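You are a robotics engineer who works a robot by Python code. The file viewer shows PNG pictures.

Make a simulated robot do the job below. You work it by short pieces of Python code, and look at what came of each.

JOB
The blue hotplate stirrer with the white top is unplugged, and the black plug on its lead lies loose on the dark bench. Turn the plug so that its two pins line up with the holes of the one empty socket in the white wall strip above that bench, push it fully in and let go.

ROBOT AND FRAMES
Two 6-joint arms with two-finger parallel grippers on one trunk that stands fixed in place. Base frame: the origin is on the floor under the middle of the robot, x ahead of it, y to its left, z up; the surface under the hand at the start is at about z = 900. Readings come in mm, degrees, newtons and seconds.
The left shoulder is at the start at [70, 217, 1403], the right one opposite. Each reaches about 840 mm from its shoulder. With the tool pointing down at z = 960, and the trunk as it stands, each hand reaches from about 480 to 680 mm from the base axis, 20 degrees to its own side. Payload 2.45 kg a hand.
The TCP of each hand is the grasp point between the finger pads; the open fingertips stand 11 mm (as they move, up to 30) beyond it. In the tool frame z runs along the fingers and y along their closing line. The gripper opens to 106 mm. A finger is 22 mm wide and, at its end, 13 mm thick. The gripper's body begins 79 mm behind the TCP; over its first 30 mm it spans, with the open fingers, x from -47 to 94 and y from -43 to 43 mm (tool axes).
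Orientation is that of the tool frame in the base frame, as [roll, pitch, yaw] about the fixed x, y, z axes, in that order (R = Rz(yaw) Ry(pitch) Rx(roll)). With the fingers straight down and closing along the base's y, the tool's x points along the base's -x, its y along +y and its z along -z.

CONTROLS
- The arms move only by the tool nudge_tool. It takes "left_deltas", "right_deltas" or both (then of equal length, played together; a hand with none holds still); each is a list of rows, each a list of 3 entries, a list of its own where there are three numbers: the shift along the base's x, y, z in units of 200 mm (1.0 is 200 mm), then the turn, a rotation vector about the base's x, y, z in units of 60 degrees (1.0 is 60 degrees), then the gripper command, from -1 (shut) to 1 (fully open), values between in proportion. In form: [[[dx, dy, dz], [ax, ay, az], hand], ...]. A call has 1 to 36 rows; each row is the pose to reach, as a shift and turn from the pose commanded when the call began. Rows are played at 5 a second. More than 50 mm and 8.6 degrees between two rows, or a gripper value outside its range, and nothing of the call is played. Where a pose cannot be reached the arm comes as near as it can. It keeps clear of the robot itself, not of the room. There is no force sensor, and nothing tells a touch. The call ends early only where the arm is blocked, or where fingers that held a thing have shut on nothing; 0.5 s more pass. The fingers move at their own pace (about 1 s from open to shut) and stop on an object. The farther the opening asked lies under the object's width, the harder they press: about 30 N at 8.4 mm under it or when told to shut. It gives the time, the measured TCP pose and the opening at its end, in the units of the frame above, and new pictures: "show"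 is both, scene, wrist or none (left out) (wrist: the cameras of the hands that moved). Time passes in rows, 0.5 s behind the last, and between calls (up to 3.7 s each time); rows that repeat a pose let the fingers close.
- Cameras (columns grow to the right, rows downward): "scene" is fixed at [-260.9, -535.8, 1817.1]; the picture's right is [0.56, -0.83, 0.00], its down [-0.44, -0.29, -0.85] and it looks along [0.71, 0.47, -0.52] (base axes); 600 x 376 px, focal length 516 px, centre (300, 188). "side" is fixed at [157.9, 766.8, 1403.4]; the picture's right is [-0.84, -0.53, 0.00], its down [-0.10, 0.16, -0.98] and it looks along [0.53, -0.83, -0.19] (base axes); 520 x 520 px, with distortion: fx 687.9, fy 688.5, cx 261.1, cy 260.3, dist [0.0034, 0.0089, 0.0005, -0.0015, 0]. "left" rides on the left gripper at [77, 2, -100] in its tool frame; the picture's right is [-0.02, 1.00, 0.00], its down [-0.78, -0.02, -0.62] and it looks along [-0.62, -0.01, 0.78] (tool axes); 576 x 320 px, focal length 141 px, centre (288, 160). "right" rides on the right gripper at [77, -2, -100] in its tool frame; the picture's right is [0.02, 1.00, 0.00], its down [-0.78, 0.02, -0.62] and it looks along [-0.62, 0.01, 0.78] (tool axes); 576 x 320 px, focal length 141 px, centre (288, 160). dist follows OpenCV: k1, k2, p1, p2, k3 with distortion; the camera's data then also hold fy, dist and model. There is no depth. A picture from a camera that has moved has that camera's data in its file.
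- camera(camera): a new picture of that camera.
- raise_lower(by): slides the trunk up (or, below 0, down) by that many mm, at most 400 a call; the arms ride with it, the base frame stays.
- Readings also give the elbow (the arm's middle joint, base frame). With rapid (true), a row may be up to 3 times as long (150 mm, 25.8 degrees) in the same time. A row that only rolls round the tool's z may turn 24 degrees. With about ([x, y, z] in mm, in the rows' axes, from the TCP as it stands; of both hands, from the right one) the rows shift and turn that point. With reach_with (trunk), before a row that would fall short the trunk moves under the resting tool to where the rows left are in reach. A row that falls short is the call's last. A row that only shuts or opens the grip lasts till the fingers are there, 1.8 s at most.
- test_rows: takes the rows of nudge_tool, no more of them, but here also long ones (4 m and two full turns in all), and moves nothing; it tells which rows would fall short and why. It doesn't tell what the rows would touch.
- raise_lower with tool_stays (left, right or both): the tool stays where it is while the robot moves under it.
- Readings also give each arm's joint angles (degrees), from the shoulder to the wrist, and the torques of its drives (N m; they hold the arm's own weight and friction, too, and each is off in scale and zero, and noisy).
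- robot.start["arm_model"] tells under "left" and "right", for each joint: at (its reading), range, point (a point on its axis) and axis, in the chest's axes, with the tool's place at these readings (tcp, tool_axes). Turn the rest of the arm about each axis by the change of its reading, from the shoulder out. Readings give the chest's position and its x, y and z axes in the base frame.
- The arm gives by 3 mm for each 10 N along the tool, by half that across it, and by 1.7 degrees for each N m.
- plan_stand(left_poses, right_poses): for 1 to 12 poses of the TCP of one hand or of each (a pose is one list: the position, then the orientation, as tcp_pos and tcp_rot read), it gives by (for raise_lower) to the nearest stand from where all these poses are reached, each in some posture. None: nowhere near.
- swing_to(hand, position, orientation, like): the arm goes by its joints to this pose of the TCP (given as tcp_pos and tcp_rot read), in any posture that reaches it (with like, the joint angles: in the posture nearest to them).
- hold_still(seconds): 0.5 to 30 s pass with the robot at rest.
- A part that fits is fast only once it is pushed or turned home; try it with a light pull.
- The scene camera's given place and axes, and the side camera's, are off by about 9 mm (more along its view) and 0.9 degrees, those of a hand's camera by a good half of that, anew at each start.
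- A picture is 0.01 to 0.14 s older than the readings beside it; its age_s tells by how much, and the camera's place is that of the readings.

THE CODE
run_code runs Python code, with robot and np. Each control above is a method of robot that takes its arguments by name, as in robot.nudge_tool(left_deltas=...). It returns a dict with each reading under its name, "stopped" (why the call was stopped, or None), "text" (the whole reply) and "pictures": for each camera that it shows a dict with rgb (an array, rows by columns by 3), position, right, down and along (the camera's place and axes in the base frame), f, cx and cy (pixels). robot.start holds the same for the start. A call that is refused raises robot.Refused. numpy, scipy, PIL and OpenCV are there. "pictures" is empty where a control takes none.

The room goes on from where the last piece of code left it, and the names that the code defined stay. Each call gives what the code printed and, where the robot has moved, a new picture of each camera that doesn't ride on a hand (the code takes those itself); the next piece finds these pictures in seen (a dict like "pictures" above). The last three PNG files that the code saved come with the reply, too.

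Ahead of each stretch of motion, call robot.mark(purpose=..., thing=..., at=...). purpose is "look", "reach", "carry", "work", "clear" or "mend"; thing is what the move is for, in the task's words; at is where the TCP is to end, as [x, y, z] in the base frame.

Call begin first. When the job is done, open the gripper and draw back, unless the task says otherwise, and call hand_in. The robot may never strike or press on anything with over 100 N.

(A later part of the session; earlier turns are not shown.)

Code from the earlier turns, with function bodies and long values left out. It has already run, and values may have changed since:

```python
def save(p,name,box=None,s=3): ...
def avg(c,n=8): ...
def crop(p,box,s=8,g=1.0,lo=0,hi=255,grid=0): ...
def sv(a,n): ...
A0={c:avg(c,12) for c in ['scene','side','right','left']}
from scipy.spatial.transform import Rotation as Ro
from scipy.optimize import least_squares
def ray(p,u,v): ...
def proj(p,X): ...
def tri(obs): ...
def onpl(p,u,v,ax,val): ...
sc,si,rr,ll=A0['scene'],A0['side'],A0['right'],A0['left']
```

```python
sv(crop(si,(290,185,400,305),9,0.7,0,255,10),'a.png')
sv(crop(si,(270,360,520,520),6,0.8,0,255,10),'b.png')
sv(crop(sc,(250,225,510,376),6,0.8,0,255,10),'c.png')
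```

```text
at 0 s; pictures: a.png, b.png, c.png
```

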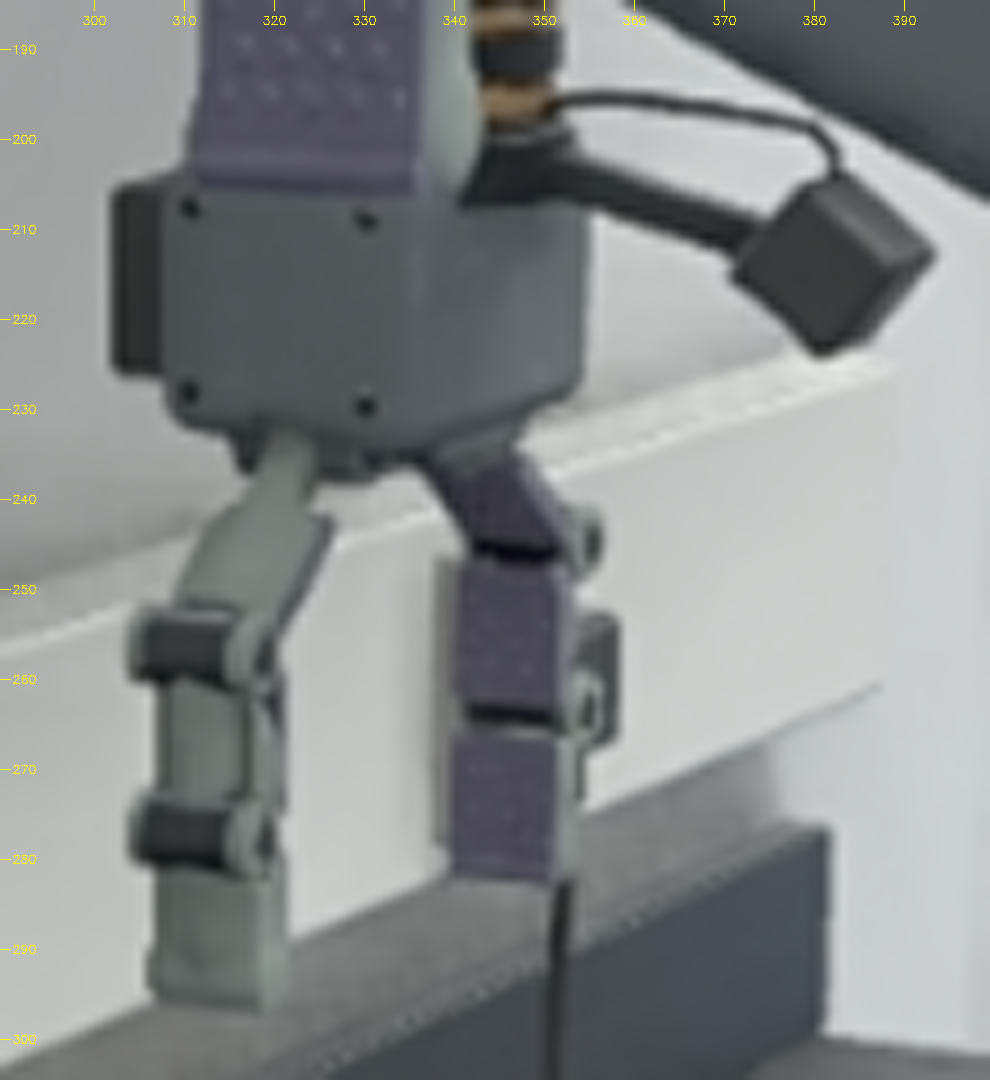

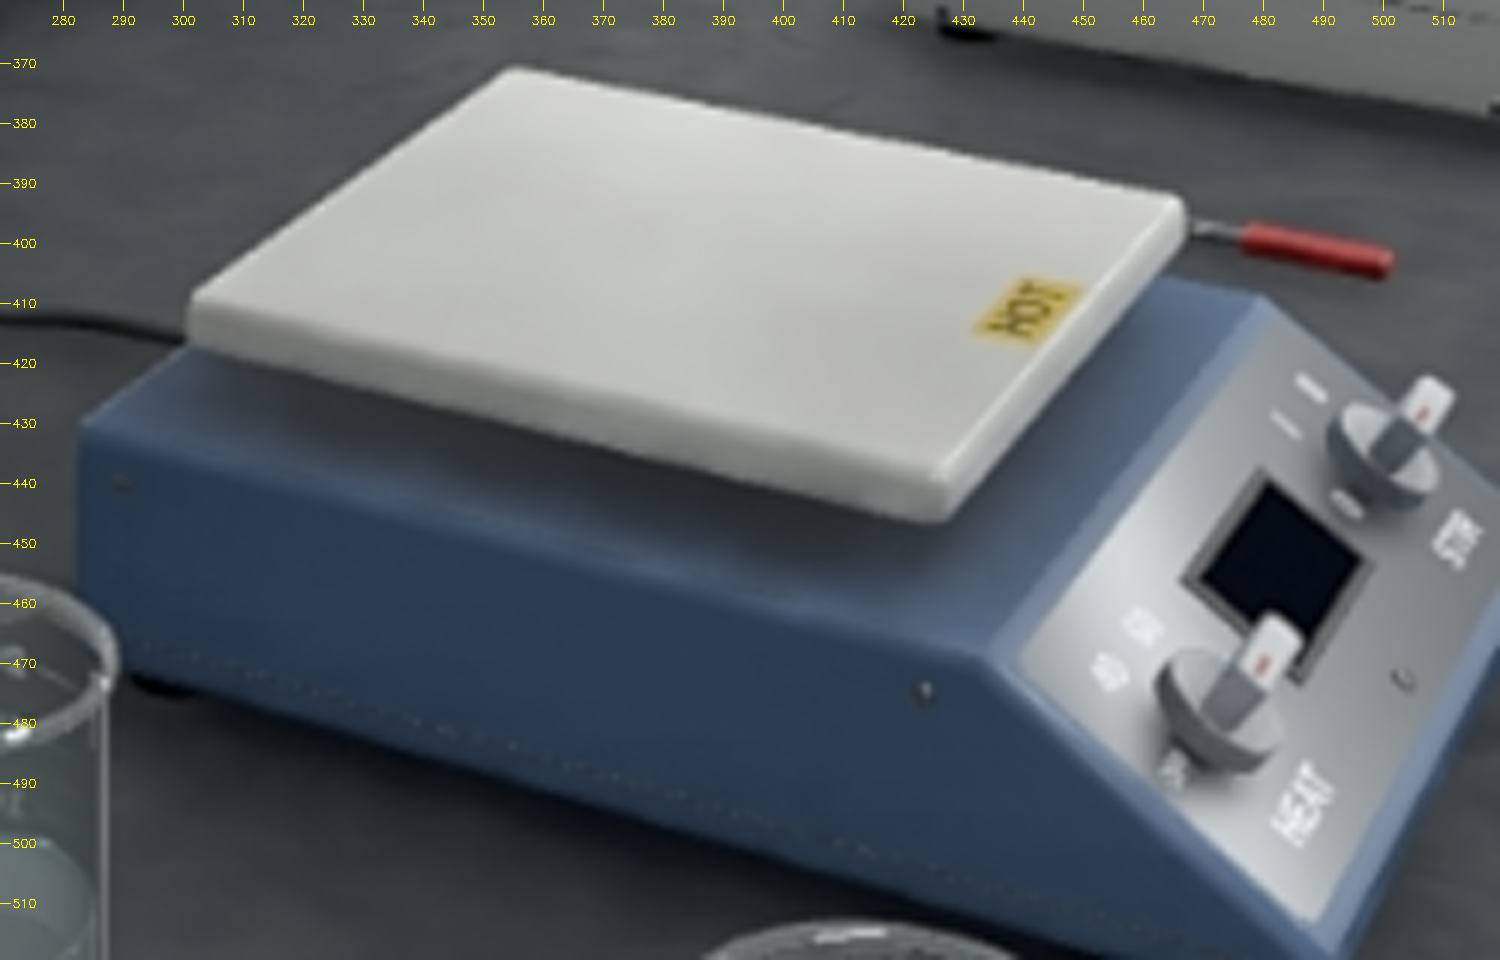

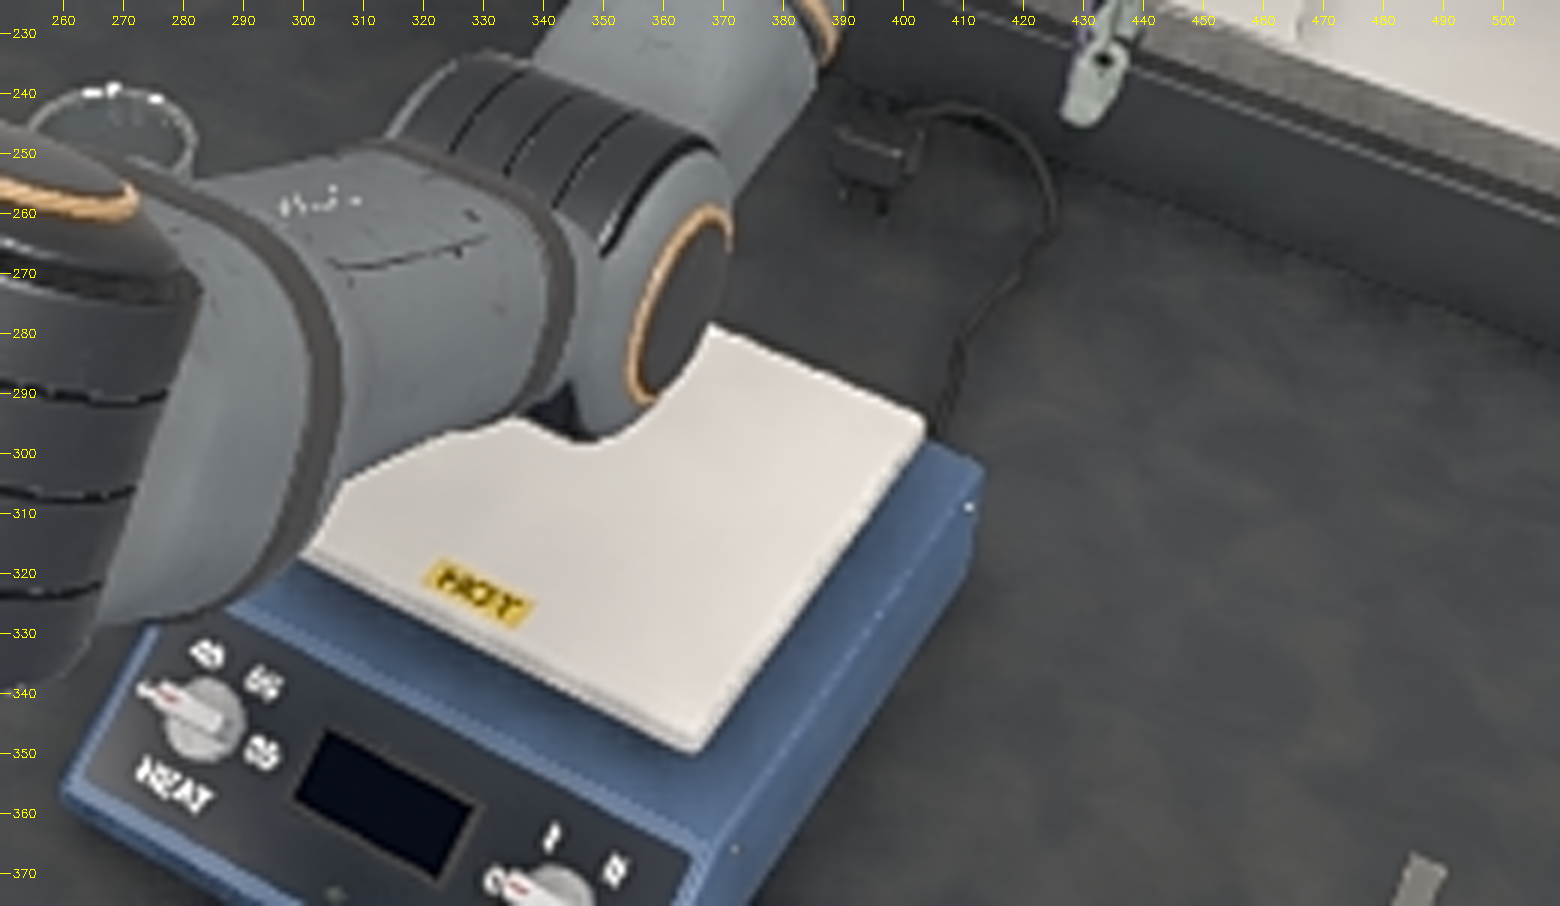

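```python
sv(crop(ll,(20,35,260,160),6,0.8,0,255,10),'a.png')
sv(crop(rr,(120,120,440,220),5,0.8,0,255,10),'b.png')
sv(crop(rr,(140,30,400,110),6,0.8,0,255,10),'c.png')
```

```text
at 0 s; pictures: a.png, b.png, c.png
```

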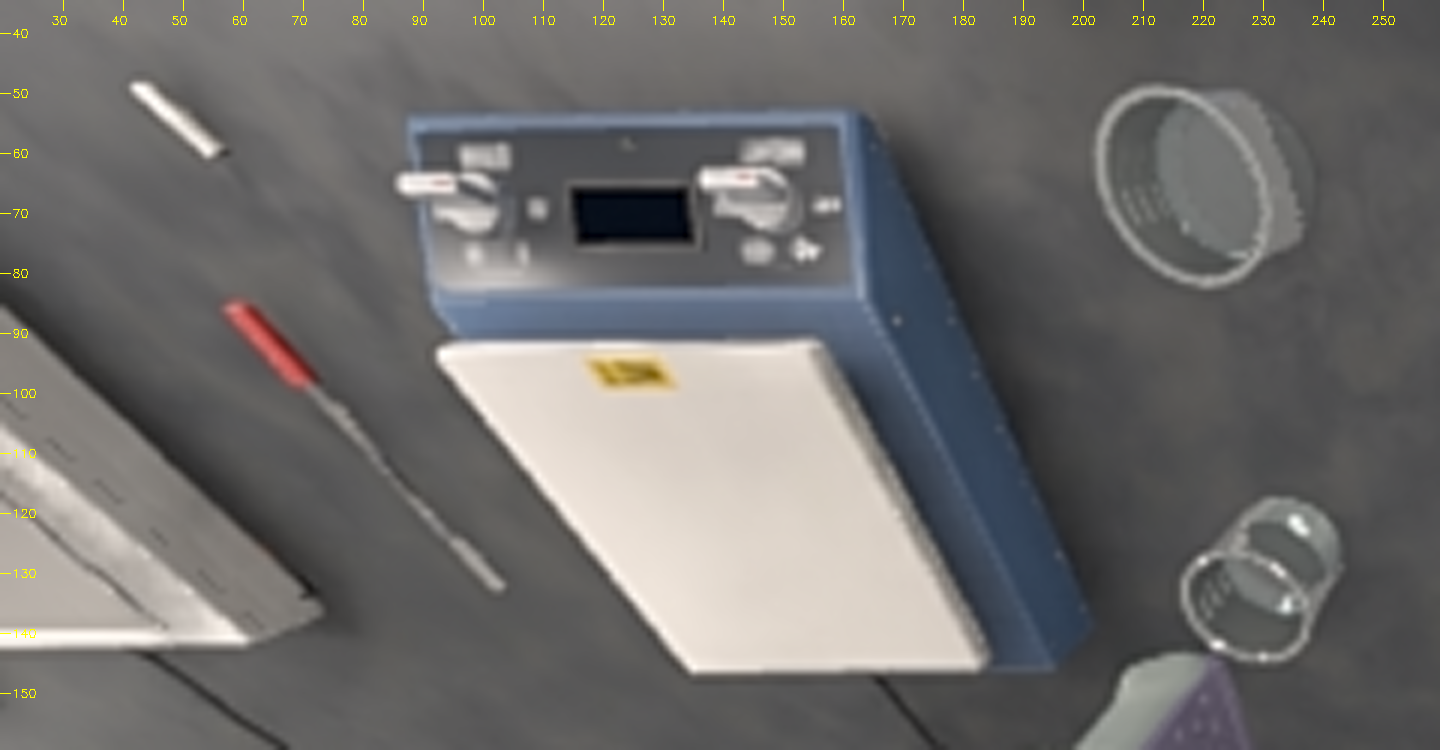

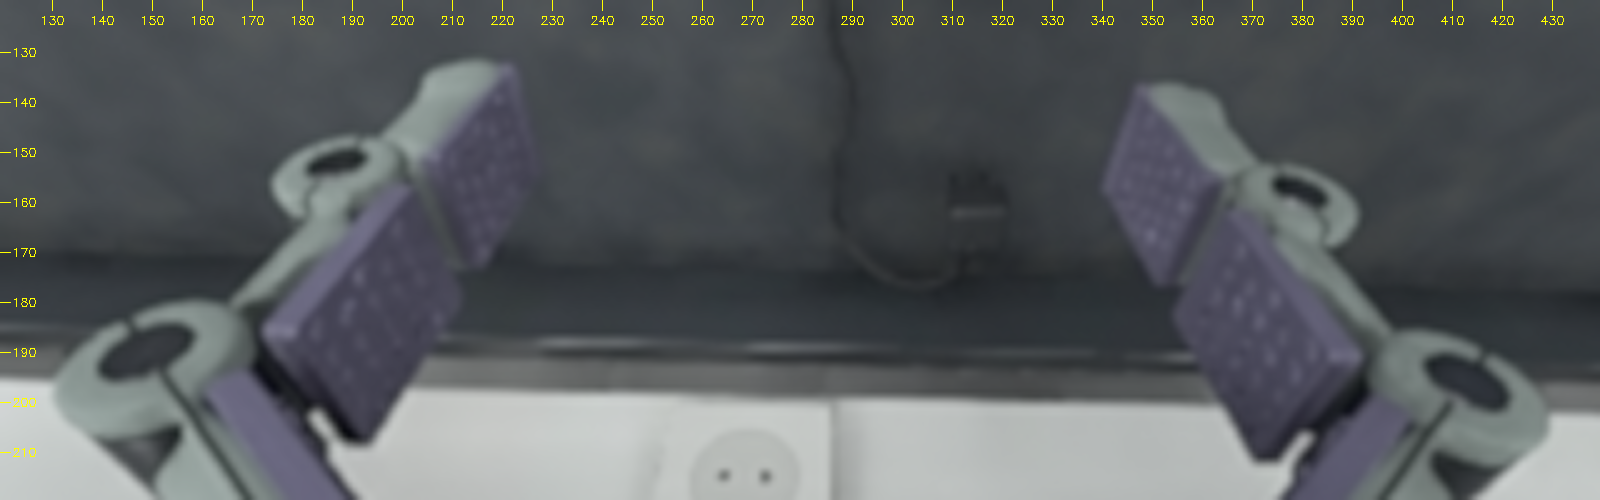

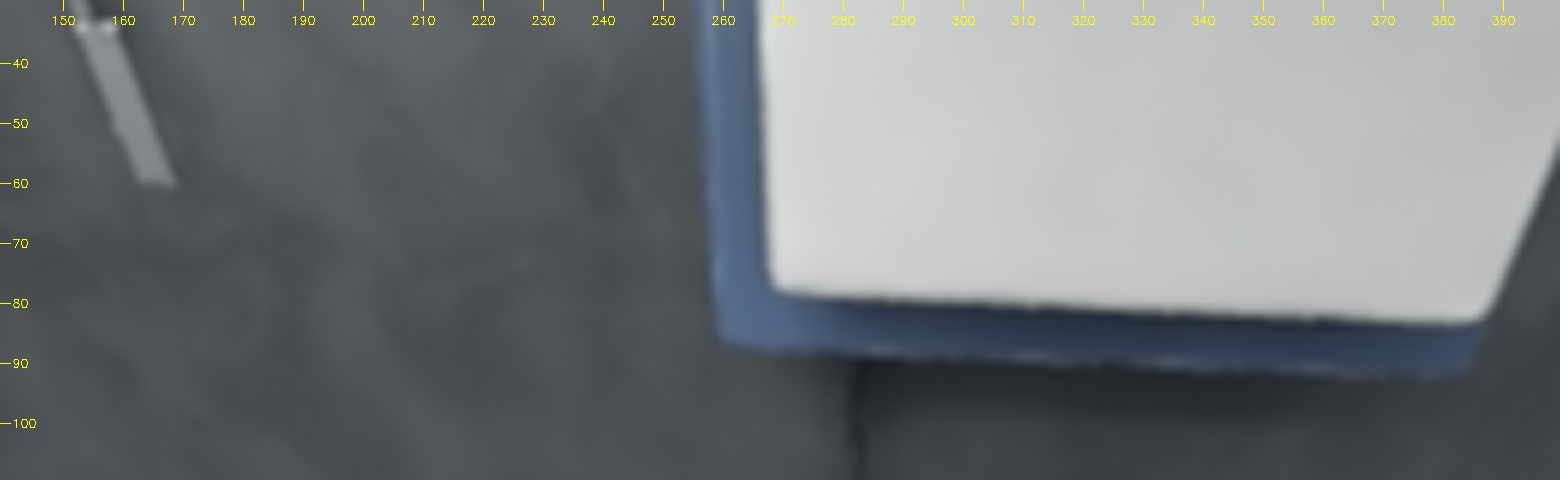

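```python
def RT(r,h='right'): return Ro.from_euler('xyz',r[h+'_tcp_rot'],degrees=True).as_matrix(),np.array(r[h+'_tcp_pos'],float)
S0=robot.start
views={'sc0':('scene',sc,S0),'si0':('side',si,S0),'r0':('right',rr,S0),'l0':('left',ll,S0)}
W={ # world points: name -> [(view,u,v,sigma)]
'holeL':[('sc0',448.5,213.3,.2),('si0',220,308.7,.2),('r0',272.55,214.8,.2)],
'holeR':[('sc0',455.5,215.5,.2),('si0',226.1,306.4,.2),('r0',264.3,214.6,.2)],
'pinL':[('sc0',389.8,258.3,1),('si0',207.2,424.5,1),('r0',316,154.3,1)],
'pinR':[('sc0',396.5,260.8,1),('si0',213.6,421.3,1),('r0',310,154.3,1)],
'topL':[('sc0',389.3,246,.7),('si0',208.5,403,.7),('r0',320,161.7,.7)],
'topR':[('sc0',399.5,250,.7),('si0',217,397.5,.7),('r0',310,162,.7)],
'pBR':[('si0',355,370.8,.8),('sc0',403.7,294.2,.8),('l0',134.8,146.7,.8),('r0',267.8,78.2,.8)],
'pBL':[('si0',301.5,408.8,.8),('l0',183.2,146.2,.8),('r0',387.3,83.5,.8)],
'pFR':[('si0',467,392.5,1),('sc0',365.7,347.5,1),('l0',92.3,93.2,1)],
'pFL':[('si0',426.5,439.2,1),('l0',154.8,92.5,1)],
'HOT':[('si0',440.8,411,.4),('sc0',329.2,323.5,.4),('l0',124.7,96.7,.4)],
'disp':[('si0',483,454.3,.4),('sc0',313.4,358.2,.4),('l0',125,70.3,.4)],
'LED':[('si0',503.3,472.7,.5),('sc0',305.3,373.7,.5),('l0',124,58.5,.5)],
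'kH':[('si0',480,470.3,.5),('sc0',277.5,340.5,.5),('l0',143.2,64.2,.5)],
'kS':[('si0',506.7,428.5,.5),('sc0',335.8,372.3,.5),('l0',93.3,65,.5)],
'screw':[('si0',423.3,474.7,.5),('l0',169,87.8,.5)],
'red':[('si0',489,401.2,.7),('l0',64.5,92,.7)],
'spat':[('sc0',487.8,368,.5),('l0',102.8,132.5,.7),('r0',165.8,60.3,.5)],
'bBL':[('si0',282.8,430.3,.8),('l0',195.3,145.8,.8),('r0',384.2,92.7,.8)],
'bBR':[('sc0',413.7,302.3,.8),('r0',259.2,87,.8)],
'plug2':[('sc0',267.7,154.6,.5),('r0',516.3,217.2,.8)],
}
# tool points: (name, ysign, view,u,v,sigma)
TP=[('hd',-1,'r0',186.9,151.9,.3),('hd',1,'r0',379.3,157.9,.3),('hp',-1,'r0',148.9,189.7,.3),('hp',1,'r0',412.9,195.9,.3),
('tip',-1,'r0',222.1,132.7,.8),('tip',1,'r0',347.1,136.7,.8),
('hd',1,'si0',318.8,278.1,.5),('hp',1,'si0',318.8,256.9,.5),('hd',-1,'si0',354.9,263.2,.5),('hp',-1,'si0',355.2,244.5,.5),('tip',-1,'si0',350.9,282.5,.6),
('hp',-1,'sc0',436.1,222.1,.3),('hd',-1,'sc0',433.4,234.5,.3)]
TPprior={'hd':([12,62,-20],[2,10,10]),'hp':([12,62,-50],[2,10,10]),'tip':([10.5,53,10.5],[.7,.5,.7])}
cams=['scene','side','right','left']
CAL={c:np.zeros(6) for c in cams}
def fix(p,c,cal=None):
    d=(cal or CAL)[c]; M=np.stack([p['right'],p['down'],p['along']],1)
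    M2=M@Ro.from_rotvec(np.radians(d[3:])).as_matrix()
    q=dict(p); q['position']=p['position']+M@d[:3]; q['right'],q['down'],q['along']=M2.T; return q
def BA(extra=None,verbose=True):
    global CAL,WP,TPs
    names=list(W); tn=list(TPprior)
    x0=np.concatenate([np.zeros(24)]+[tri([(views[v][1],a,b) for v,a,b,s in W[n]])[0] for n in names]+[TPprior[n][0] for n in tn])
    def un(x):
        return {c:x[6*i:6*i+6] for i,c in enumerate(cams)},{n:x[24+3*i:27+3*i] for i,n in enumerate(names)},{n:x[24+3*len(names)+3*i:27+3*len(names)+3*i] for i,n in enumerate(tn)}
    def res(x,show=False):
        cal,wp,tp=un(x); V={k:fix(v[1],v[0],cal) for k,v in views.items()}; o=[]
        for c in cams:
            k=1 if c in('scene','side') else .55
            o+=list(cal[c]/(k*np.array([5,5,8,.55,.55,.55])))
        for n in names:
            for v,a,b,s in W[n]:
                e=proj(V[v],wp[n])-[a,b]; o+=list(e/s)
                if show and np.abs(e/s).max()>1.5: print(n,v,e)
        for n,sg,v,a,b,s in TP:
            R,t=RT(views[v][2]); e=proj(V[v],t+R@(tp[n]*[1,sg,1]))-[a,b]; o+=list(e/s)
            if show and np.abs(e/s).max()>1.5: print(n,sg,v,e)
        for n in tn: o+=list((tp[n]-TPprior[n][0])/TPprior[n][1])
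        o+=[(wp['holeL'][2]-wp['holeR'][2])/.1]
        for n in ['pBL','pFR','pFL']: o.append((wp[n][2]-wp['pBR'][2])/1)
        if extra: o+=list(extra(cal,wp,tp,V))
        return np.array(o)
    s=least_squares(res,x0,loss='soft_l1',f_scale=2); res(s.x,True)
    CAL,WP,TPs=un(s.x); sd=un(np.sqrt(np.diag(np.linalg.inv(s.jac.T@s.jac))))
    if verbose:
        print('cost',s.cost)
        for i,D in enumerate((CAL,WP,TPs)):
            for k in D: print(k,D[k],sd[i][k])
BA()
```

```text
cost 16.335155221517315
scene [-2.4  -6.09 -3.23  0.15  0.2  -0.57] [3.89 3.81 4.81 0.18 0.19 0.18]
side [-1.04  3.75  5.31  0.1   0.24  0.6 ] [3.18 3.56 4.61 0.18 0.16 0.19]
right [ 1.72  4.06  5.87  0.17  0.58 -0.68] [0.52 0.82 1.18 0.19 0.21 0.08]
left [-0.06  0.55  2.03 -0.12  0.03 -0.24] [2.28 2.2  3.07 0.23 0.19 0.2 ]
holeL [ 880.19 -240.   1069.06] [1.75 0.89 1.56]
holeR [ 879.9  -259.08 1069.07] [1.76 0.93 1.56]
pinL [ 824.6  -118.69  900.37] [2.63 2.07 2.67]
pinR [ 825.5  -137.87  899.  ] [2.63 2.06 2.68]
topL [ 818.62 -114.9   942.71] [2.07 1.57 2.17]
topR [ 821.46 -143.61  941.58] [2.1  1.53 2.17]
pBR [ 609.91 -245.21  997.68] [1.28 1.08 1.61]
pBL [609.58 -57.34 998.49] [1.32 1.37 1.6 ]
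pFR [ 423.11 -244.52  997.17] [1.67 1.95 1.73]
pFL [423.41 -55.83 997.76] [1.89 3.15 1.86]
HOT [ 434.17 -151.21  999.13] [1.32 1.19 1.6 ]
disp [ 372.75 -151.28  948.88] [1.49 1.3  1.83]
LED [ 344.13 -150.65  929.38] [1.61 1.45 1.98]
kH [356.61 -70.26 966.25] [1.58 1.5  1.88]
kS [ 356.31 -214.94  965.92] [1.5  1.37 1.85]
screw [419.53 -37.03 957.88] [1.84 3.58 2.9 ]
red [ 439.26 -464.08  901.26] [ 3.3  11.73  5.93]
spat [ 600.03 -459.72  902.91] [1.56 1.51 2.2 ]
bBL [628.87 -36.83 969.46] [1.43 1.47 1.82]
bBR [ 628.89 -265.19  968.03] [1.88 1.28 3.38]
plug2 [ 866.92  337.99 1070.89] [3.92 4.67 2.87]
hd [ 11.81  65.8  -19.72] [0.82 0.58 1.11]
hp [ 11.79  66.53 -51.98] [0.85 0.67 1.08]
tip [10.89 53.27 10.55] [0.66 0.45 0.68]
at 0 s; pictures: none, as the robot has not moved
```

```python
V={k:fix(v[1],v[0]) for k,v in views.items()}
for n,uv in dict(tf=(208.1,402.7),bf=(210.2,413.6),tr=(191.8,404.1),br=(194.5,416.6)).items(): print(n,onpl(V['si0'],*uv,1,-114))
for n,uv in dict(base=(204.7,415.2),tip=(207.2,424.9)).items(): print(n,onpl(V['si0'],*uv,1,-119))
# lead: points in right cam vs. polyline in side cam
leadR=[(312.5,169),(311,174),(304,177.3),(296,175),(290,169.5),(287,162),(287.3,153),(289.5,142),(287,125),(283,105),(282.5,92)]
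leadS=np.array([(192,406.5),(186,406.6),(180,406),(179,403),(183,399),(190,397),(200,396.5),(210,399),(221,401.5),(235,402),(245,403),(252,407),(265,412.5),(285,413),(300,416)])
ls=np.concatenate([np.linspace(a,b,30) for a,b in zip(leadS[:-1],leadS[1:])])
leadC=np.array([(400,244.5),(408,243),(414,244),(420,248),(424,255),(425,262),(420,269),(416,273),(410,281),(406,296)])
lc=np.concatenate([np.linspace(a,b,30) for a,b in zip(leadC[:-1],leadC[1:])])
prev=None;Ls=0
for uv in leadR:
    best=min((np.linalg.norm(ls-proj(V['si0'],X),axis=1).min()**2+np.linalg.norm(lc-proj(V['sc0'],X),axis=1).min()**2,tuple(X)) for X in [onpl(V['r0'],*uv,2,z) for z in np.arange(900,945,.5)])
    X=np.array(best[1]); Ls+=0 if prev is None else np.linalg.norm(X-prev); prev=X
    print(uv,X,round(best[0]**.5,1),round(Ls))
print('green handle',tri([(V['si0'],132,291),(V['l0'],313,178)]),tri([(V['si0'],178,278),(V['l0'],283,179),(V['sc0'],183,137)]))
print('rod top',tri([(V['si0'],83,212),(V['l0'],298,233),(V['sc0'],193,105)]))
print('bench front',onpl(V['l0'],288,14,2,900),onpl(V['l0'],20,21,2,900))
print('beaker',tri([(V['si0'],258,469),(V['l0'],227,135)]))
AM=S0['arm_model']
def fk(q,h='right',chest=np.array([4.5,1.6,1402.5]),pts=False):
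    m=AM[h]; R=np.eye(3); t=np.zeros(3); Pn=[]
    for i in range(7):
        p=np.array(m['point'][i]); Pn.append(R@p+t+chest)
        if i==2: continue
        a=np.array(m['axis'][i]); a=a/np.linalg.norm(a)
        Ri=Ro.from_rotvec(a*np.radians(q[i]-m['at'][i])).as_matrix()
        t=t+R@(p-Ri@p); R=R@Ri
    out=(R@np.array(m['tool_axes']).T,R@np.array(m['tcp'])+t+chest)
    return out+(np.array(Pn),) if pts else out
print(fk(S0['right_joint angles']))
def ik(R,t,q0,cz=1402.5,h='right',free7=False):
    rg=np.array(AM[h]['range']); idx=[0,1,3,4,5,6]; ch=np.array([6.5,1.6,cz-3])
    if free7: rg[6]=[-400,400]
    def f(x):
        q=np.zeros(7);q[idx]=x;R2,t2=fk(q,h,ch)
        return np.r_[t2-t,Ro.from_matrix(R2@R.T).as_rotvec()*300]
    s=least_squares(f,np.clip(np.array(q0,float)[idx],rg[idx,0]+.01,rg[idx,1]-.01),bounds=(rg[idx,0],rg[idx,1]))
    q=np.zeros(7);q[idx]=s.x; return q,np.linalg.norm(s.fun),fk(q,h,ch,True)[2]
```

```text
tf [ 818.86 -114.    942.98]
bf [ 815.03 -114.    924.28]
tr [ 853.74 -114.    932.99]
br [ 848.69 -114.    911.31]
base [ 830.51 -119.    916.05]
tip [ 825.72 -119.    899.49]
(312.5, 169) [ 847.32 -132.61  941.  ] 0.5 0
(311, 174) [ 891.14 -127.63  916.5 ] 1.2 50
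(304, 177.3) [ 911.15 -147.98  912.5 ] 1.6 79
(296, 175) [ 898.94 -176.02  915.  ] 0.5 110
(290, 169.5) [ 881.16 -196.59  908.5 ] 0.4 138
(287, 162) [ 853.34 -207.33  904.5 ] 0.2 168
(287.3, 153) [ 814.59 -207.79  910.  ] 0.7 207
(289.5, 142) [ 778.28 -202.93  907.5 ] 1.3 244
(287, 125) [ 727.22 -211.74  908.5 ] 1.1 296
(283, 105) [ 677.64 -222.93  907.5 ] 14.2 347
(282.5, 92) [ 647.83 -224.39  914.  ] 31.5 377
green handle (array([ 511.24,  383.25, 1273.75]), [array([4.46, 4.48]), array([1.05, 2.58])]) (array([ 515.34,  326.59, 1272.83]), [array([1.18, 3.67]), array([-0.88,  3.06]), array([-1.25,  0.57])])
rod top (array([ 591.34,  354.93, 1327.51]), [array([1.55, 2.67]), array([ 0.32, -0.2 ]), array([ 0.18, -1.15])])
bench front [254.99 340.73 900.  ] [ 256.4  -406.64  900.  ]
beaker (array([571.51, 116.87, 993.43]), [array([1.22, 0.66]), array([0.25, 0.42])])
(array([[-1., -0.,  0.],
       [-0.,  1.,  0.],
       [-0.,  0., -1.]]), array([ 638.18, -215.87, 1154.94]))
at 0 s; pictures: none, as the robot has not moved
```

```python
Rd=np.diag([-1.,1,-1])
def Rt(th,yaw=0,roll=0): # th: forward tilt from straight down
    return Ro.from_euler('z',yaw,degrees=True).as_matrix()@Ro.from_euler('y',-th,degrees=True).as_matrix()@Rd@Ro.from_euler('z',roll,degrees=True).as_matrix()
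G=np.array([833,-129,928.])
print('grasp1')
for th in (40,43,46,50):
  for cz in (1200,1230,1260):
    R=Rt(th,5);q,e,Pn=ik(R,G-18*R[:,2],[60,0,0,40,0,-50,0],cz);print(th,cz,q,round(e,1),Pn[3],Pn[5])
print('grasp2')
for x,th in ((690,10),(690,5),(690,2),(680,0),(670,-3)):
  for cz in (1200,1230,1260):
    R=Rt(th,0);q,e,Pn=ik(R,np.array([x,-140,928])-16*R[:,2],[60,0,0,40,0,-80,0],cz);print(x,th,cz,q,round(e,1))
print('insert')
for al in (15,20,25,30,35):
  for cz in (1230,1280,1320):
    for x in (845,875):
      R=Rt(90-al,0,-180);q,e,Pn=ik(R,np.array([x,-249.5,1069])-16*R[:,2],[60,0,0,40,0,-30,-170],cz,free7=True);print(al,cz,x,q,round(e,1))
Rl,tl=RT(S0,'left')
for cz in (1300,1260,1230,1200): print(cz,ik(Rl,tl,S0['left_joint angles'],cz,'left')[:2])
R,t=RT(S0)
for uv in [(381,224),(393.5,213),(382,203.5),(370.5,214.5)]:
    print(uv,[R.T@(onpl(V['si0'],*uv,1,y)-t) for y in (-206,-218,-230)])
```

```text
grasp1
40 1200 [ 71.58  -6.93   0.    18.9   -3.5  -50.8    2.  ] 0.0 [ 361.9  -180.07 1133.07] [ 682.46 -142.14 1107.98]
40 1230 [ 72.96  -6.8    0.    10.91  -3.6  -43.94   2.44] 3.2 [ 363.45 -180.74 1170.06] [ 678.9  -142.6  1107.92]
40 1260 [ 70.15  -6.72   0.    10.91  -3.95 -40.72   2.5 ] 9.1 [ 360.34 -181.14 1185.86] [ 672.42 -143.43 1108.34]
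43 1200 [ 64.44  -7.11   0.    30.83  -4.07 -52.63   1.42] 0.0 [ 351.54 -179.08 1097.61] [ 673.28 -142.94 1099.82]
43 1230 [ 65.4   -6.93   0.    23.74  -4.17 -46.49   1.86] 0.0 [ 353.28 -180.01 1132.26] [ 673.28 -142.94 1099.82]
43 1260 [ 69.35  -6.72   0.    10.91  -4.32 -37.42   2.75] 2.8 [ 359.3  -181.1  1181.85] [ 670.27 -143.34 1099.98]
46 1200 [ 60.03  -7.26   0.    37.43  -4.42 -51.83   1.02] 0.0 [ 342.96 -178.3  1076.49] [ 664.54 -143.71 1091.2 ]
46 1230 [ 60.04  -7.07   0.    32.1   -4.54 -46.52   1.37] 0.0 [ 343.1  -179.26 1106.49] [ 664.54 -143.71 1091.19]
46 1260 [ 62.3   -6.84   0.    22.61  -4.73 -39.28   2.1 ] 0.0 [ 347.78 -180.5  1147.18] [ 664.54 -143.71 1091.19]
50 1200 [ 55.46  -7.42   0.    43.56  -4.73 -49.41   0.57] 0.0 [ 332.38 -177.45 1055.36] [ 653.61 -144.66 1079.  ]
50 1230 [ 55.13  -7.22   0.    38.86  -4.85 -44.38   0.9 ] 0.0 [ 331.65 -178.51 1083.76] [ 653.61 -144.66 1079.  ]
50 1260 [ 56.07  -6.97   0.    31.85  -5.05 -38.31   1.49] 0.0 [ 334.13 -179.79 1117.98] [ 653.61 -144.66 1079.  ]
grasp2
690 10 1200 [  58.66   -8.4     0.     51.75   -5.66 -100.85    5.27] 0.0
690 10 1230 [ 56.51  -8.3    0.    50.23  -5.77 -97.19   5.33] 0.0
690 10 1260 [ 54.89  -8.15   0.    47.79  -5.8  -93.14   5.47] 0.0
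690 5 1200 [  65.5    -7.73    0.     39.54   -3.89 -100.42    6.05] 0.0
690 5 1230 [ 63.7   -7.65   0.    37.54  -4.01 -96.63   6.09] 0.0
690 5 1260 [ 62.7   -7.51   0.    34.06  -4.03 -92.16   6.22] 0.0
690 2 1200 [ 71.45  -7.34   0.    28.48  -2.62 -98.26   6.51] 0.0
690 2 1230 [ 70.41  -7.25   0.    25.14  -2.69 -93.88   6.58] 0.0
690 2 1260 [ 71.98  -7.1    0.    16.86  -2.45 -87.17   6.8 ] 0.0
680 0 1200 [  70.34   -7.4     0.     30.6    -2.56 -101.26    6.49] 0.0
680 0 1230 [ 69.07  -7.32   0.    27.68  -2.65 -97.08   6.52] 0.0
680 0 1260 [ 69.49  -7.18   0.    21.58  -2.53 -91.4    6.67] 0.0
670 -3 1200 [  71.65   -7.33    0.     28.07   -2.01 -103.02    6.63] 0.0
670 -3 1230 [ 70.67  -7.24   0.    24.62  -2.08 -98.59   6.65] 0.0
670 -3 1260 [ 72.69  -7.08   0.    15.47  -1.77 -91.45   6.83] 0.0
insert
15 1230 845 [  46.31    4.12    0.     63.87    6.23  -35.46 -183.15] 0.0
15 1230 875 [  54.14    3.64    0.     49.95    6.92  -29.41 -184.79] 0.0
15 1280 845 [  43.82    3.94    0.     59.16    7.11  -28.28 -184.28] 0.0
15 1280 875 [  52.65    3.49    0.     43.74    8.71  -21.76 -186.82] 0.0
15 1320 845 [  42.93    3.75    0.     53.57    8.55  -21.84 -186.  ] 0.0
15 1320 875 [  53.33    3.33    0.     35.44   12.64  -14.24 -191.08] 0.0
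20 1230 845 [  49.03    4.07    0.     62.63    5.67  -41.93 -182.82] 0.0
20 1230 875 [  57.02    3.59    0.     48.18    6.01  -35.51 -184.14] 0.0
20 1280 845 [  46.15    3.92    0.     58.61    6.22  -35.05 -183.57] 0.0
20 1280 875 [  55.1     3.47    0.     42.77    7.07  -28.21 -185.4 ] 0.0
20 1320 845 [  44.9     3.75    0.     53.65    7.03  -28.86 -184.62] 0.0
20 1320 875 [  55.32    3.33    0.     35.3     8.97  -21.01 -187.59] 0.0
25 1230 845 [  52.25    3.98    0.     60.3     5.21  -47.82 -182.67] 0.0
25 1230 875 [  60.66    3.51    0.     44.86    5.33  -40.81 -183.82] 0.0
25 1280 845 [  49.06    3.86    0.     56.91    5.6   -41.24 -183.21] 0.0
25 1280 875 [  58.43    3.41    0.     40.05    6.06  -33.79 -184.7 ] 0.0
25 1320 845 [  47.52    3.72    0.     52.46    6.11  -35.27 -183.93] 0.0
25 1320 875 [  58.45    3.29    0.     32.92    7.24  -26.73 -186.15] 0.0
30 1230 845 [  56.      3.85    0.     56.78    4.77  -53.04 -182.65] 0.0
30 1230 875 [  65.24    3.4     0.     39.52    4.74  -45.05 -183.71] 0.0
30 1280 845 [  52.54    3.76    0.     53.95    5.09  -46.76 -183.05] 0.0
30 1280 875 [  62.86    3.32    0.     35.06    5.32  -38.23 -184.4 ] 0.0
30 1320 845 [  50.79    3.64    0.     49.91    5.45  -40.99 -183.58] 0.0
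30 1320 875 [  63.16    3.22    0.     27.43    6.21  -30.92 -185.56] 0.0
35 1230 845 [  60.35    3.69    0.     51.84    4.32  -57.45 -182.72] 0.0
35 1230 875 [  71.47    3.25    0.     30.78    4.19  -47.53 -183.8 ] 0.0
35 1280 845 [  56.67    3.63    0.     49.54    4.6   -51.48 -183.02] 0.0
35 1280 875 [  69.39    3.2     0.     25.86    4.72  -40.54 -184.43] 0.0
35 1320 845 [  54.8     3.54    0.     45.79    4.89  -45.87 -183.44] 0.0
35 1320 875 [  73.51    3.09    0.     10.91    5.86  -29.7  -186.12] 0.8
1300 (array([  7.64, 147.  ,   0.  , 102.72, 148.77, -85.82,   6.91]), np.float64(18.848713874163934))
1260 (array([  9.65, 147.  ,   0.  ,  98.29, 150.22, -90.53,   4.69]), np.float64(34.729548595976645))
1230 (array([ 10.79, 147.  ,   0.  ,  94.8 , 151.21, -93.81,   3.09]), np.float64(47.92786505314828))
1200 (array([ 11.63, 147.  ,   0.  ,  91.21, 152.14, -96.89,   1.55]), np.float64(62.172089796419954))
(381, 224) [array([  87.56,   10.1 , -100.93]), array([ 82.69,  -1.9 , -99.12]), array([ 77.83, -13.9 , -97.31])]
(393.5, 213) [array([ 106.95,   10.1 , -118.73]), array([ 102.32,   -1.9 , -117.15]), array([  97.7 ,  -13.9 , -115.56])]
(382, 203.5) [array([  88.37,   10.1 , -131.99]), array([  83.52,   -1.9 , -130.57]), array([  78.66,  -13.9 , -129.15])]
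(370.5, 214.5) [array([  70.23,   10.1 , -114.33]), array([  65.15,   -1.9 , -112.69]), array([  60.07,  -13.9 , -111.05])]
at 0 s; pictures: none, as the robot has not moved
```

```python
for uv in [(443,238),(490,250),(420,224),(470,190),(360,190),(372,140)]:
    X=onpl(V['si0'],*uv,1,-216); d=X-np.array([439.3,-216,1277]); print(uv,X,'along',d@[.9036,0,.4283],'perp',d@[-.4283,0,.9036])
BOX={'plate':([423,-246,900],[610,-56,999]),'base':([400,-266,900],[630,-36,970]),'knobs':([325,-266,900],[400,-36,976]),'bench':([255,-1500,800],[930,1500,900]),
'upstand':([910,-1500,900],[940,1500,985]),'strip':([879,-1500,1022],[940,1500,1125]),'wall':([925,-1500,900],[1000,1500,2000]),'shelf':([590,-950,1470],[930,30,2000]),'beaker':([535,80,900],[608,153,996])}
def body(q,cz):
    R,t,Pn=fk(q,'right',np.array([6.5,1.6,cz-3]),True)
    fa=(Pn[5]-Pn[4]);fa/=np.linalg.norm(fa)
    S=[('elbow',Pn[3],65)]+[('fore',Pn[4]+fa*s,52 if s<40 else 42) for s in range(-60,221,20)]
    S+=[('wrist',t+R@[0,0,z],35) for z in(-190,-160)]
    S+=[('body',t+R@[x,y,z],0) for x in(-47,35) for y in(-43,43) for z in(-79,-110,-140)]
    S+=[('cam',t+R@[84,-2,-113],24)]+[('tip',t+R@[x,y,29],0) for x in(-11,11) for y in(-42,42)]
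    out={}
    for n,c,r in S:
        for b,(lo,hi) in BOX.items():
            d=np.linalg.norm(np.maximum(np.maximum(np.array(lo)-c,c-np.array(hi)),0))-r
            if d<out.get(n,(1e9,))[0]: out[n]=(round(float(d)),b)
    return out
def check(poses,q,cz,every=4):
    worst={}
    for i,(R,t,g) in enumerate(poses):
        q,e,_=ik(R,t,q,cz); b=body(q,cz)
        for k in b:
            if b[k][0]<worst.get(k,(1e9,))[0]: worst[k]=b[k]+(i,)
        if i%every==0 or i==len(poses)-1 or e>.5: print(i,t,q,round(e,1))
    print(worst); return q
def gcmd(w): return float(np.clip(w/53-1,-1,1))
def rows(poses,R0,t0):
    o=[];pr,pt=R0,t0;ma=mt=0;prv=np.zeros(3)
    for R,t,w in poses:
        rv=Ro.from_matrix(R@R0.T).as_rotvec(degrees=True); n=np.linalg.norm(rv)
        if n>90 and np.linalg.norm(rv-prv)>180: rv=rv/n*(n-360)
        prv=rv
        ma=max(ma,np.degrees(Ro.from_matrix(R@pr.T).magnitude()));mt=max(mt,np.linalg.norm(t-pt));pr,pt=R,t
        o.append([((t-t0)/200).tolist(),(rv/60).tolist(),gcmd(w)])
    print('rows',len(o),'max step',round(mt,1),round(ma,1)); return o
def ease(n,k=.2):
    s=(np.arange(n)+.5)/n; v=np.minimum(1,np.minimum(s,1-s)/k); return np.cumsum(v)/v.sum()
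CZ=1232; DZ=CZ-1402.5
G=np.array([834,-129,928.])
Rg=Rt(44,-2,-180); tg=G-19*Rg[:,2]; tpre=tg+[-8,0,55]
R0,t0=RT(S0)
w0=t0-217*R0[:,2]; w1=tpre-217*Rg[:,2]-[0,0,DZ]
path1=[]
for s in ease(28):
    R=Rt(44*s,-2*s,-180*s); path1.append((R,w0+(w1-w0)*s+217*R[:,2],106-42*s))
q=check(path1,S0['right_joint angles'],1402.5)
q=check([(Rg,tpre,64),(Rg,tg,64)],q,CZ,1)
Rl,tl=RT(S0,'left')
pathl=[(Rl,tl+np.array([-70,0,0])*s,106) for s in ease(28)]
print(ik(Rl,pathl[-1][1],S0['left_joint angles'],1402.5,'left')[:2])
for dx in (0,-50,-70):
    print(dx,[proj(V['si0'],tl+[dx,0,DZ]+Rl@np.array(p)).round() for p in [(-47,43,-85),(-47,43,-135),(-11,66,11),(-14,78,-52)]])
print(proj(V['si0'],[690,-140,925]),proj(V['si0'],[835,-250,1069]))
r1=rows(path1,R0,t0); l1=rows(pathl,Rl,tl)
print(robot.test_rows(right_deltas=r1,left_deltas=l1)['text'])
```

```text
(443, 238) [ 461.58 -216.   1236.95] along 2.981314781213135 perp -45.73209817994114
(490, 250) [ 393.96 -216.   1225.07] along -63.21326001040214 perp -27.508824866091636
(420, 224) [ 496.81 -216.   1255.17] along 42.62003416712996 perp -44.35651267693574
(470, 190) [ 425.93 -216.   1308.17] along 1.2716012820033973 perp 33.89248194581774
(360, 190) [ 593.78 -216.   1301.49] along 150.079313332115 perp -44.03145722624648
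(372, 140) [ 575.7  -216.   1377.31] along 166.21317875193068 perp 32.21933126523528
0 [ 642.35 -215.73 1151.52] [  56.29   -0.03    0.     58.3    -0.07 -114.6    -0.7 ] 0.0
4 [ 660.21 -206.92 1147.81] [  56.42   -1.05    0.     57.24   -0.75 -109.46  -17.13] 0.0
8 [ 693.12 -190.83 1144.  ] [ 56.8   -2.89   0.    54.98  -2.25 -99.8  -47.68] 0.0
12 [ 725.31 -175.01 1144.14] [ 57.39  -4.66   0.    52.29  -4.05 -89.93 -78.28] 0.0
16 [ 756.1  -159.52 1148.1 ] [  58.23   -6.35    0.     49.12   -6.19  -79.89 -108.65] 0.0
20 [ 784.97 -144.31 1155.65] [  59.39   -7.93    0.     45.34   -8.79  -69.66 -138.58] 0.0
24 [ 807.73 -131.53 1164.71] [  60.72   -9.21    0.     41.48  -11.55  -60.77 -163.5 ] 0.0
27 [ 812.81 -128.54 1167.17] [  61.09   -9.5     0.     40.46  -12.3   -58.64 -169.26] 0.0
{'elbow': (210, 'plate', 0), 'fore': (59, 'shelf', 0), 'wrist': (93, 'shelf', 0), 'body': (140, 'wall', 22), 'cam': (106, 'wall', 26), 'tip': (47, 'strip', 25)}
0 [ 812.81 -128.54  996.67] [  61.09   -9.5     0.     40.46  -12.3   -58.64 -169.26] 0.0
1 [ 820.81 -128.54  941.67] [  65.34   -8.8     0.     22.92  -13.5   -45.57 -165.79] 0.0
{'elbow': (73, 'knobs', 0), 'fore': (48, 'plate', 0), 'wrist': (77, 'plate', 1), 'body': (66, 'bench', 1), 'cam': (52, 'strip', 1), 'tip': (13, 'bench', 1)}
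(array([ 24.19, 109.03,   0.  , 126.63, 119.47, -98.91,  34.93]), np.float64(3.241226117781579e-11))
0 [array([203., 321.]), array([201., 252.]), array([228., 471.]), array([212., 389.])]
-50 [array([262., 331.]), array([261., 259.]), array([292., 490.]), array([278., 404.])]
-70 [array([287., 335.]), array([287., 261.]), array([319., 498.]), array([306., 411.])]
[281.91 423.77] [243.42 310.68]
rows 28 max step 9.3 8.2
rows 28 max step 3.1 0
every row is in reach
at 0 s; pictures: scene, side
```

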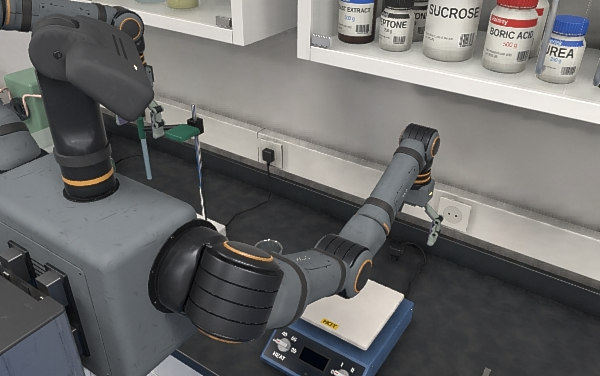

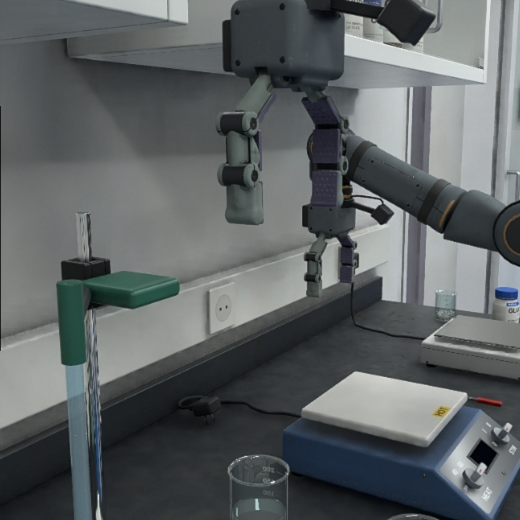

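```python
robot.mark(purpose='reach',thing='black plug',at=tg.tolist())
r=robot.nudge_tool(right_deltas=r1,left_deltas=l1); print(r['text']); S1=r
A1={c:avg(c,10) for c in ['scene','side','right']}
if r['stopped'] is None and np.linalg.norm(RT(r)[1]-path1[-1][1])<5:
    r=robot.raise_lower(by=float(CZ-r['chest position'][2])); print(r['text']); S2=r
    A2={c:avg(c,10) for c in ['scene','side','right','left']}
    sv(crop(A2['right'],(0,0,576,320),2.5,0.7,0,255,50),'b.png')
sv(crop(A1['right'],(0,0,576,320),2.5,0.7,0,255,50),'a.png')
```

```text
t: 7.0
left_tcp_pos: [330.7, 337.2, 1348.8]
left_tcp_rot: [-179.9, -0.2, -179.9]
left_width: 106.0
left_joint angles: [26.5, 105.3, 0.0, 127.6, 118.1, -102.0, 37.0]
left_joint torques: [4.09, 9.95, 0.07, -2.11, -0.05, -0.14, 0.16]
left_elbow: [56.7, 503.3, 1488.3]
right_tcp_pos: [812.1, -130.2, 1168.5]
right_tcp_rot: [180.0, -43.8, -1.9]
right_width: 64.0
right_joint angles: [60.0, -9.5, 0.0, 42.9, -12.2, -59.9, -169.7]
right_joint torques: [16.94, 0.88, -0.81, 10.01, -0.04, 1.42, -0.14]
right_elbow: [341.0, -170.0, 1280.8]
left joints allow a turn about the tool's z of: [210.0, -130.0]
right joints allow a turn about the tool's z of: [340.0, 0.0]
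trunk travel left (down, up): [-876.0, 64.0]
chest position: [4.4, 2.0, 1402.5]
chest axes: [[1.0, 0.0, -0.003], [0.0, 1.0, -0.0013], [0.003, 0.0013, 1.0]]
t: 9.8
left_tcp_pos: [331.0, 338.2, 1178.9]
left_tcp_rot: [-179.9, -0.2, -179.9]
left_width: 106.0
left_joint angles: [26.3, 105.7, 0.0, 127.6, 118.2, -101.7, 36.8]
left_joint torques: [3.27, 9.61, -0.18, -2.22, -0.1, -0.05, 0.14]
left_elbow: [59.6, 505.4, 1318.7]
right_tcp_pos: [809.8, -128.6, 997.6]
right_tcp_rot: [180.0, -43.8, -1.9]
right_width: 64.0
right_joint angles: [60.0, -9.5, 0.0, 43.0, -12.2, -59.8, -169.7]
right_joint torques: [16.86, 0.45, -1.07, 9.97, 0.01, 1.45, -0.16]
right_elbow: [339.0, -166.0, 1109.8]
trunk travel left (down, up): [-705.0, 235.0]
chest position: [3.0, 1.2, 1230.7]
chest axes: [[1.0, 0.0, -0.0032], [0.0, 1.0, -0.0014], [0.0032, 0.0014, 1.0]]
at 10 s; pictures: scene, side, b.png, a.png
```

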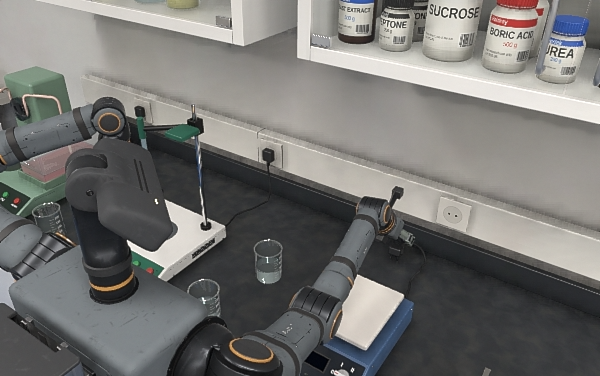

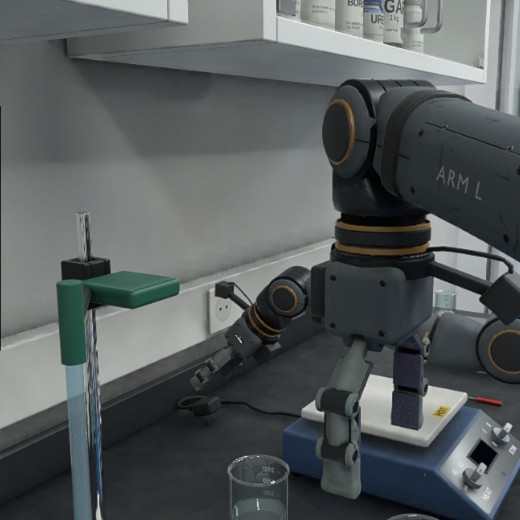

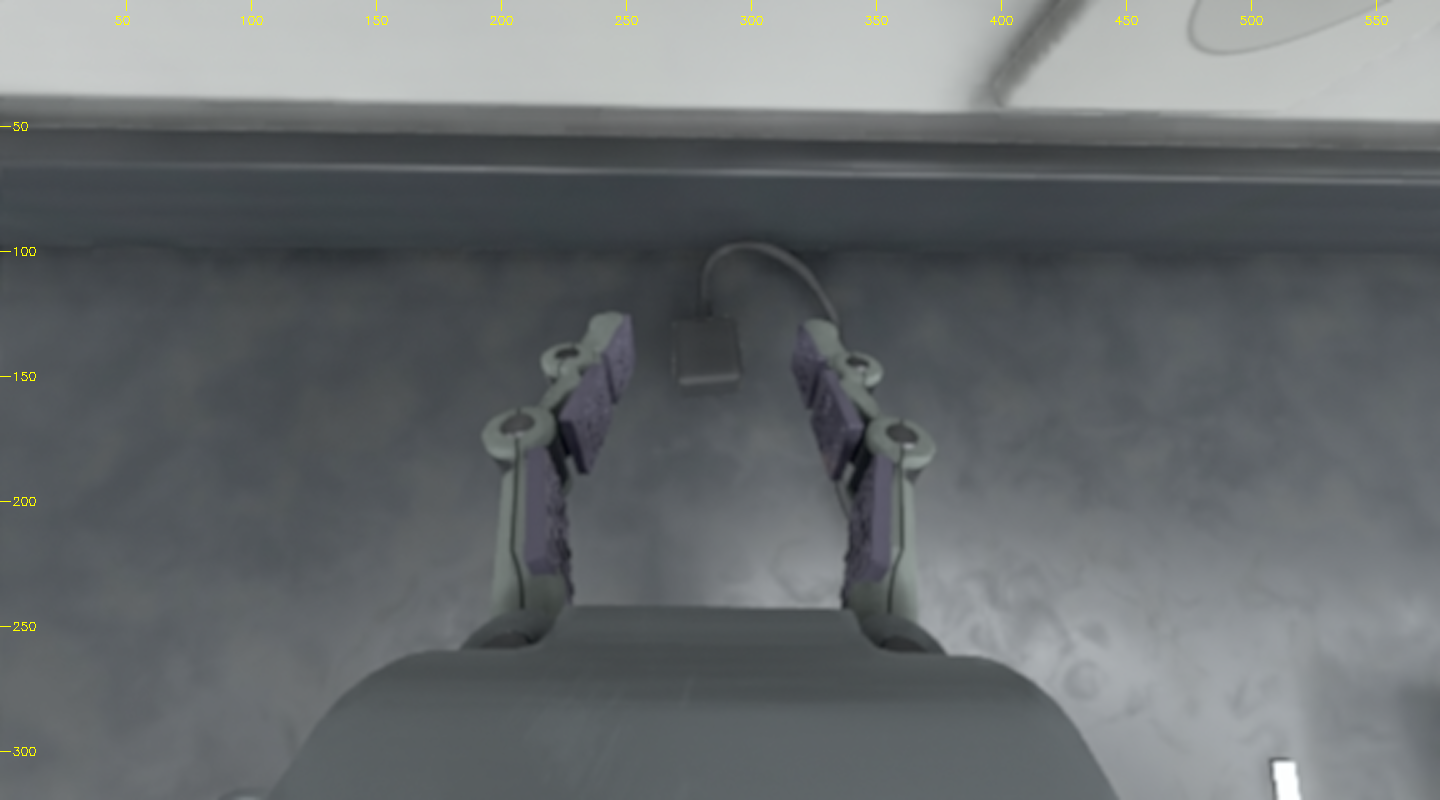

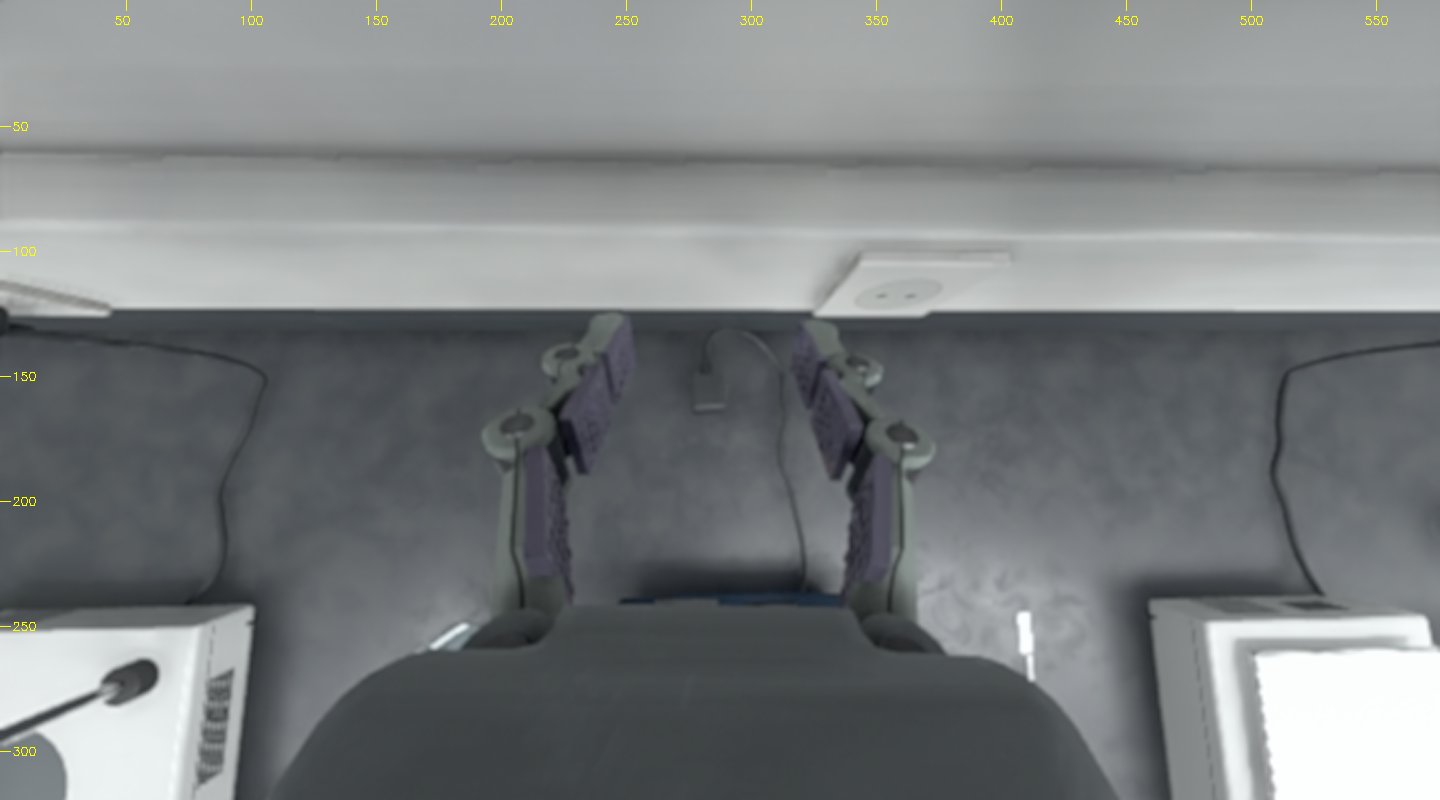

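```python
A2['right']=avg('right',30)
sv(crop(A2['right'],(258,112,308,162),18,1,25,95,10),'a.png')
sv(np.vstack([crop(A1['right'],(320,92,410,132),14,1,130,230,10),crop(A1['right'],(380,235,470,265),14,1,30,255,10)]),'b.png')
sv(np.vstack([crop(A2['right'],(180,118,380,188),7,.8,0,200,10),crop(A2['right'],(376,290,576,320),7,.8,0,255,10),crop(A2['right'],(376,0,576,50),7,1,80,230,10)]),'c.png')
for A,S in((A1,S1),(A2,S2)):
    p=fix(A['right'],'right'); print({n:proj(p,WP[n]) for n in ['holeL','holeR','topL','topR','spat']})
    R,t=RT(S); print(R.T@(A['right']['position']-t),R.T@A['right']['along'])
R,t=RT(S0); print(R.T@(rr['position']-t))
```

```text
{'holeL': array([352.18, 119.54]), 'holeR': array([363.74, 119.72]), 'topL': array([278.25, 163.18]), 'topR': array([289.91, 161.99]), 'spat': array([409.15, 245.59])}
[  77.08   -3.43 -100.93] [-0.62  0.01  0.78]
{'holeL': array([542.32, -29.89]), 'holeR': array([584.24, -27.93]), 'topL': array([272.72, 153.75]), 'topR': array([295.47, 151.55]), 'spat': array([512.26, 305.42])}
[  79.27   -1.6  -100.08] [-0.62  0.02  0.78]
[ 75.8  -2.1 -99.6]
at 10 s; pictures: a.png, b.png, c.png
```

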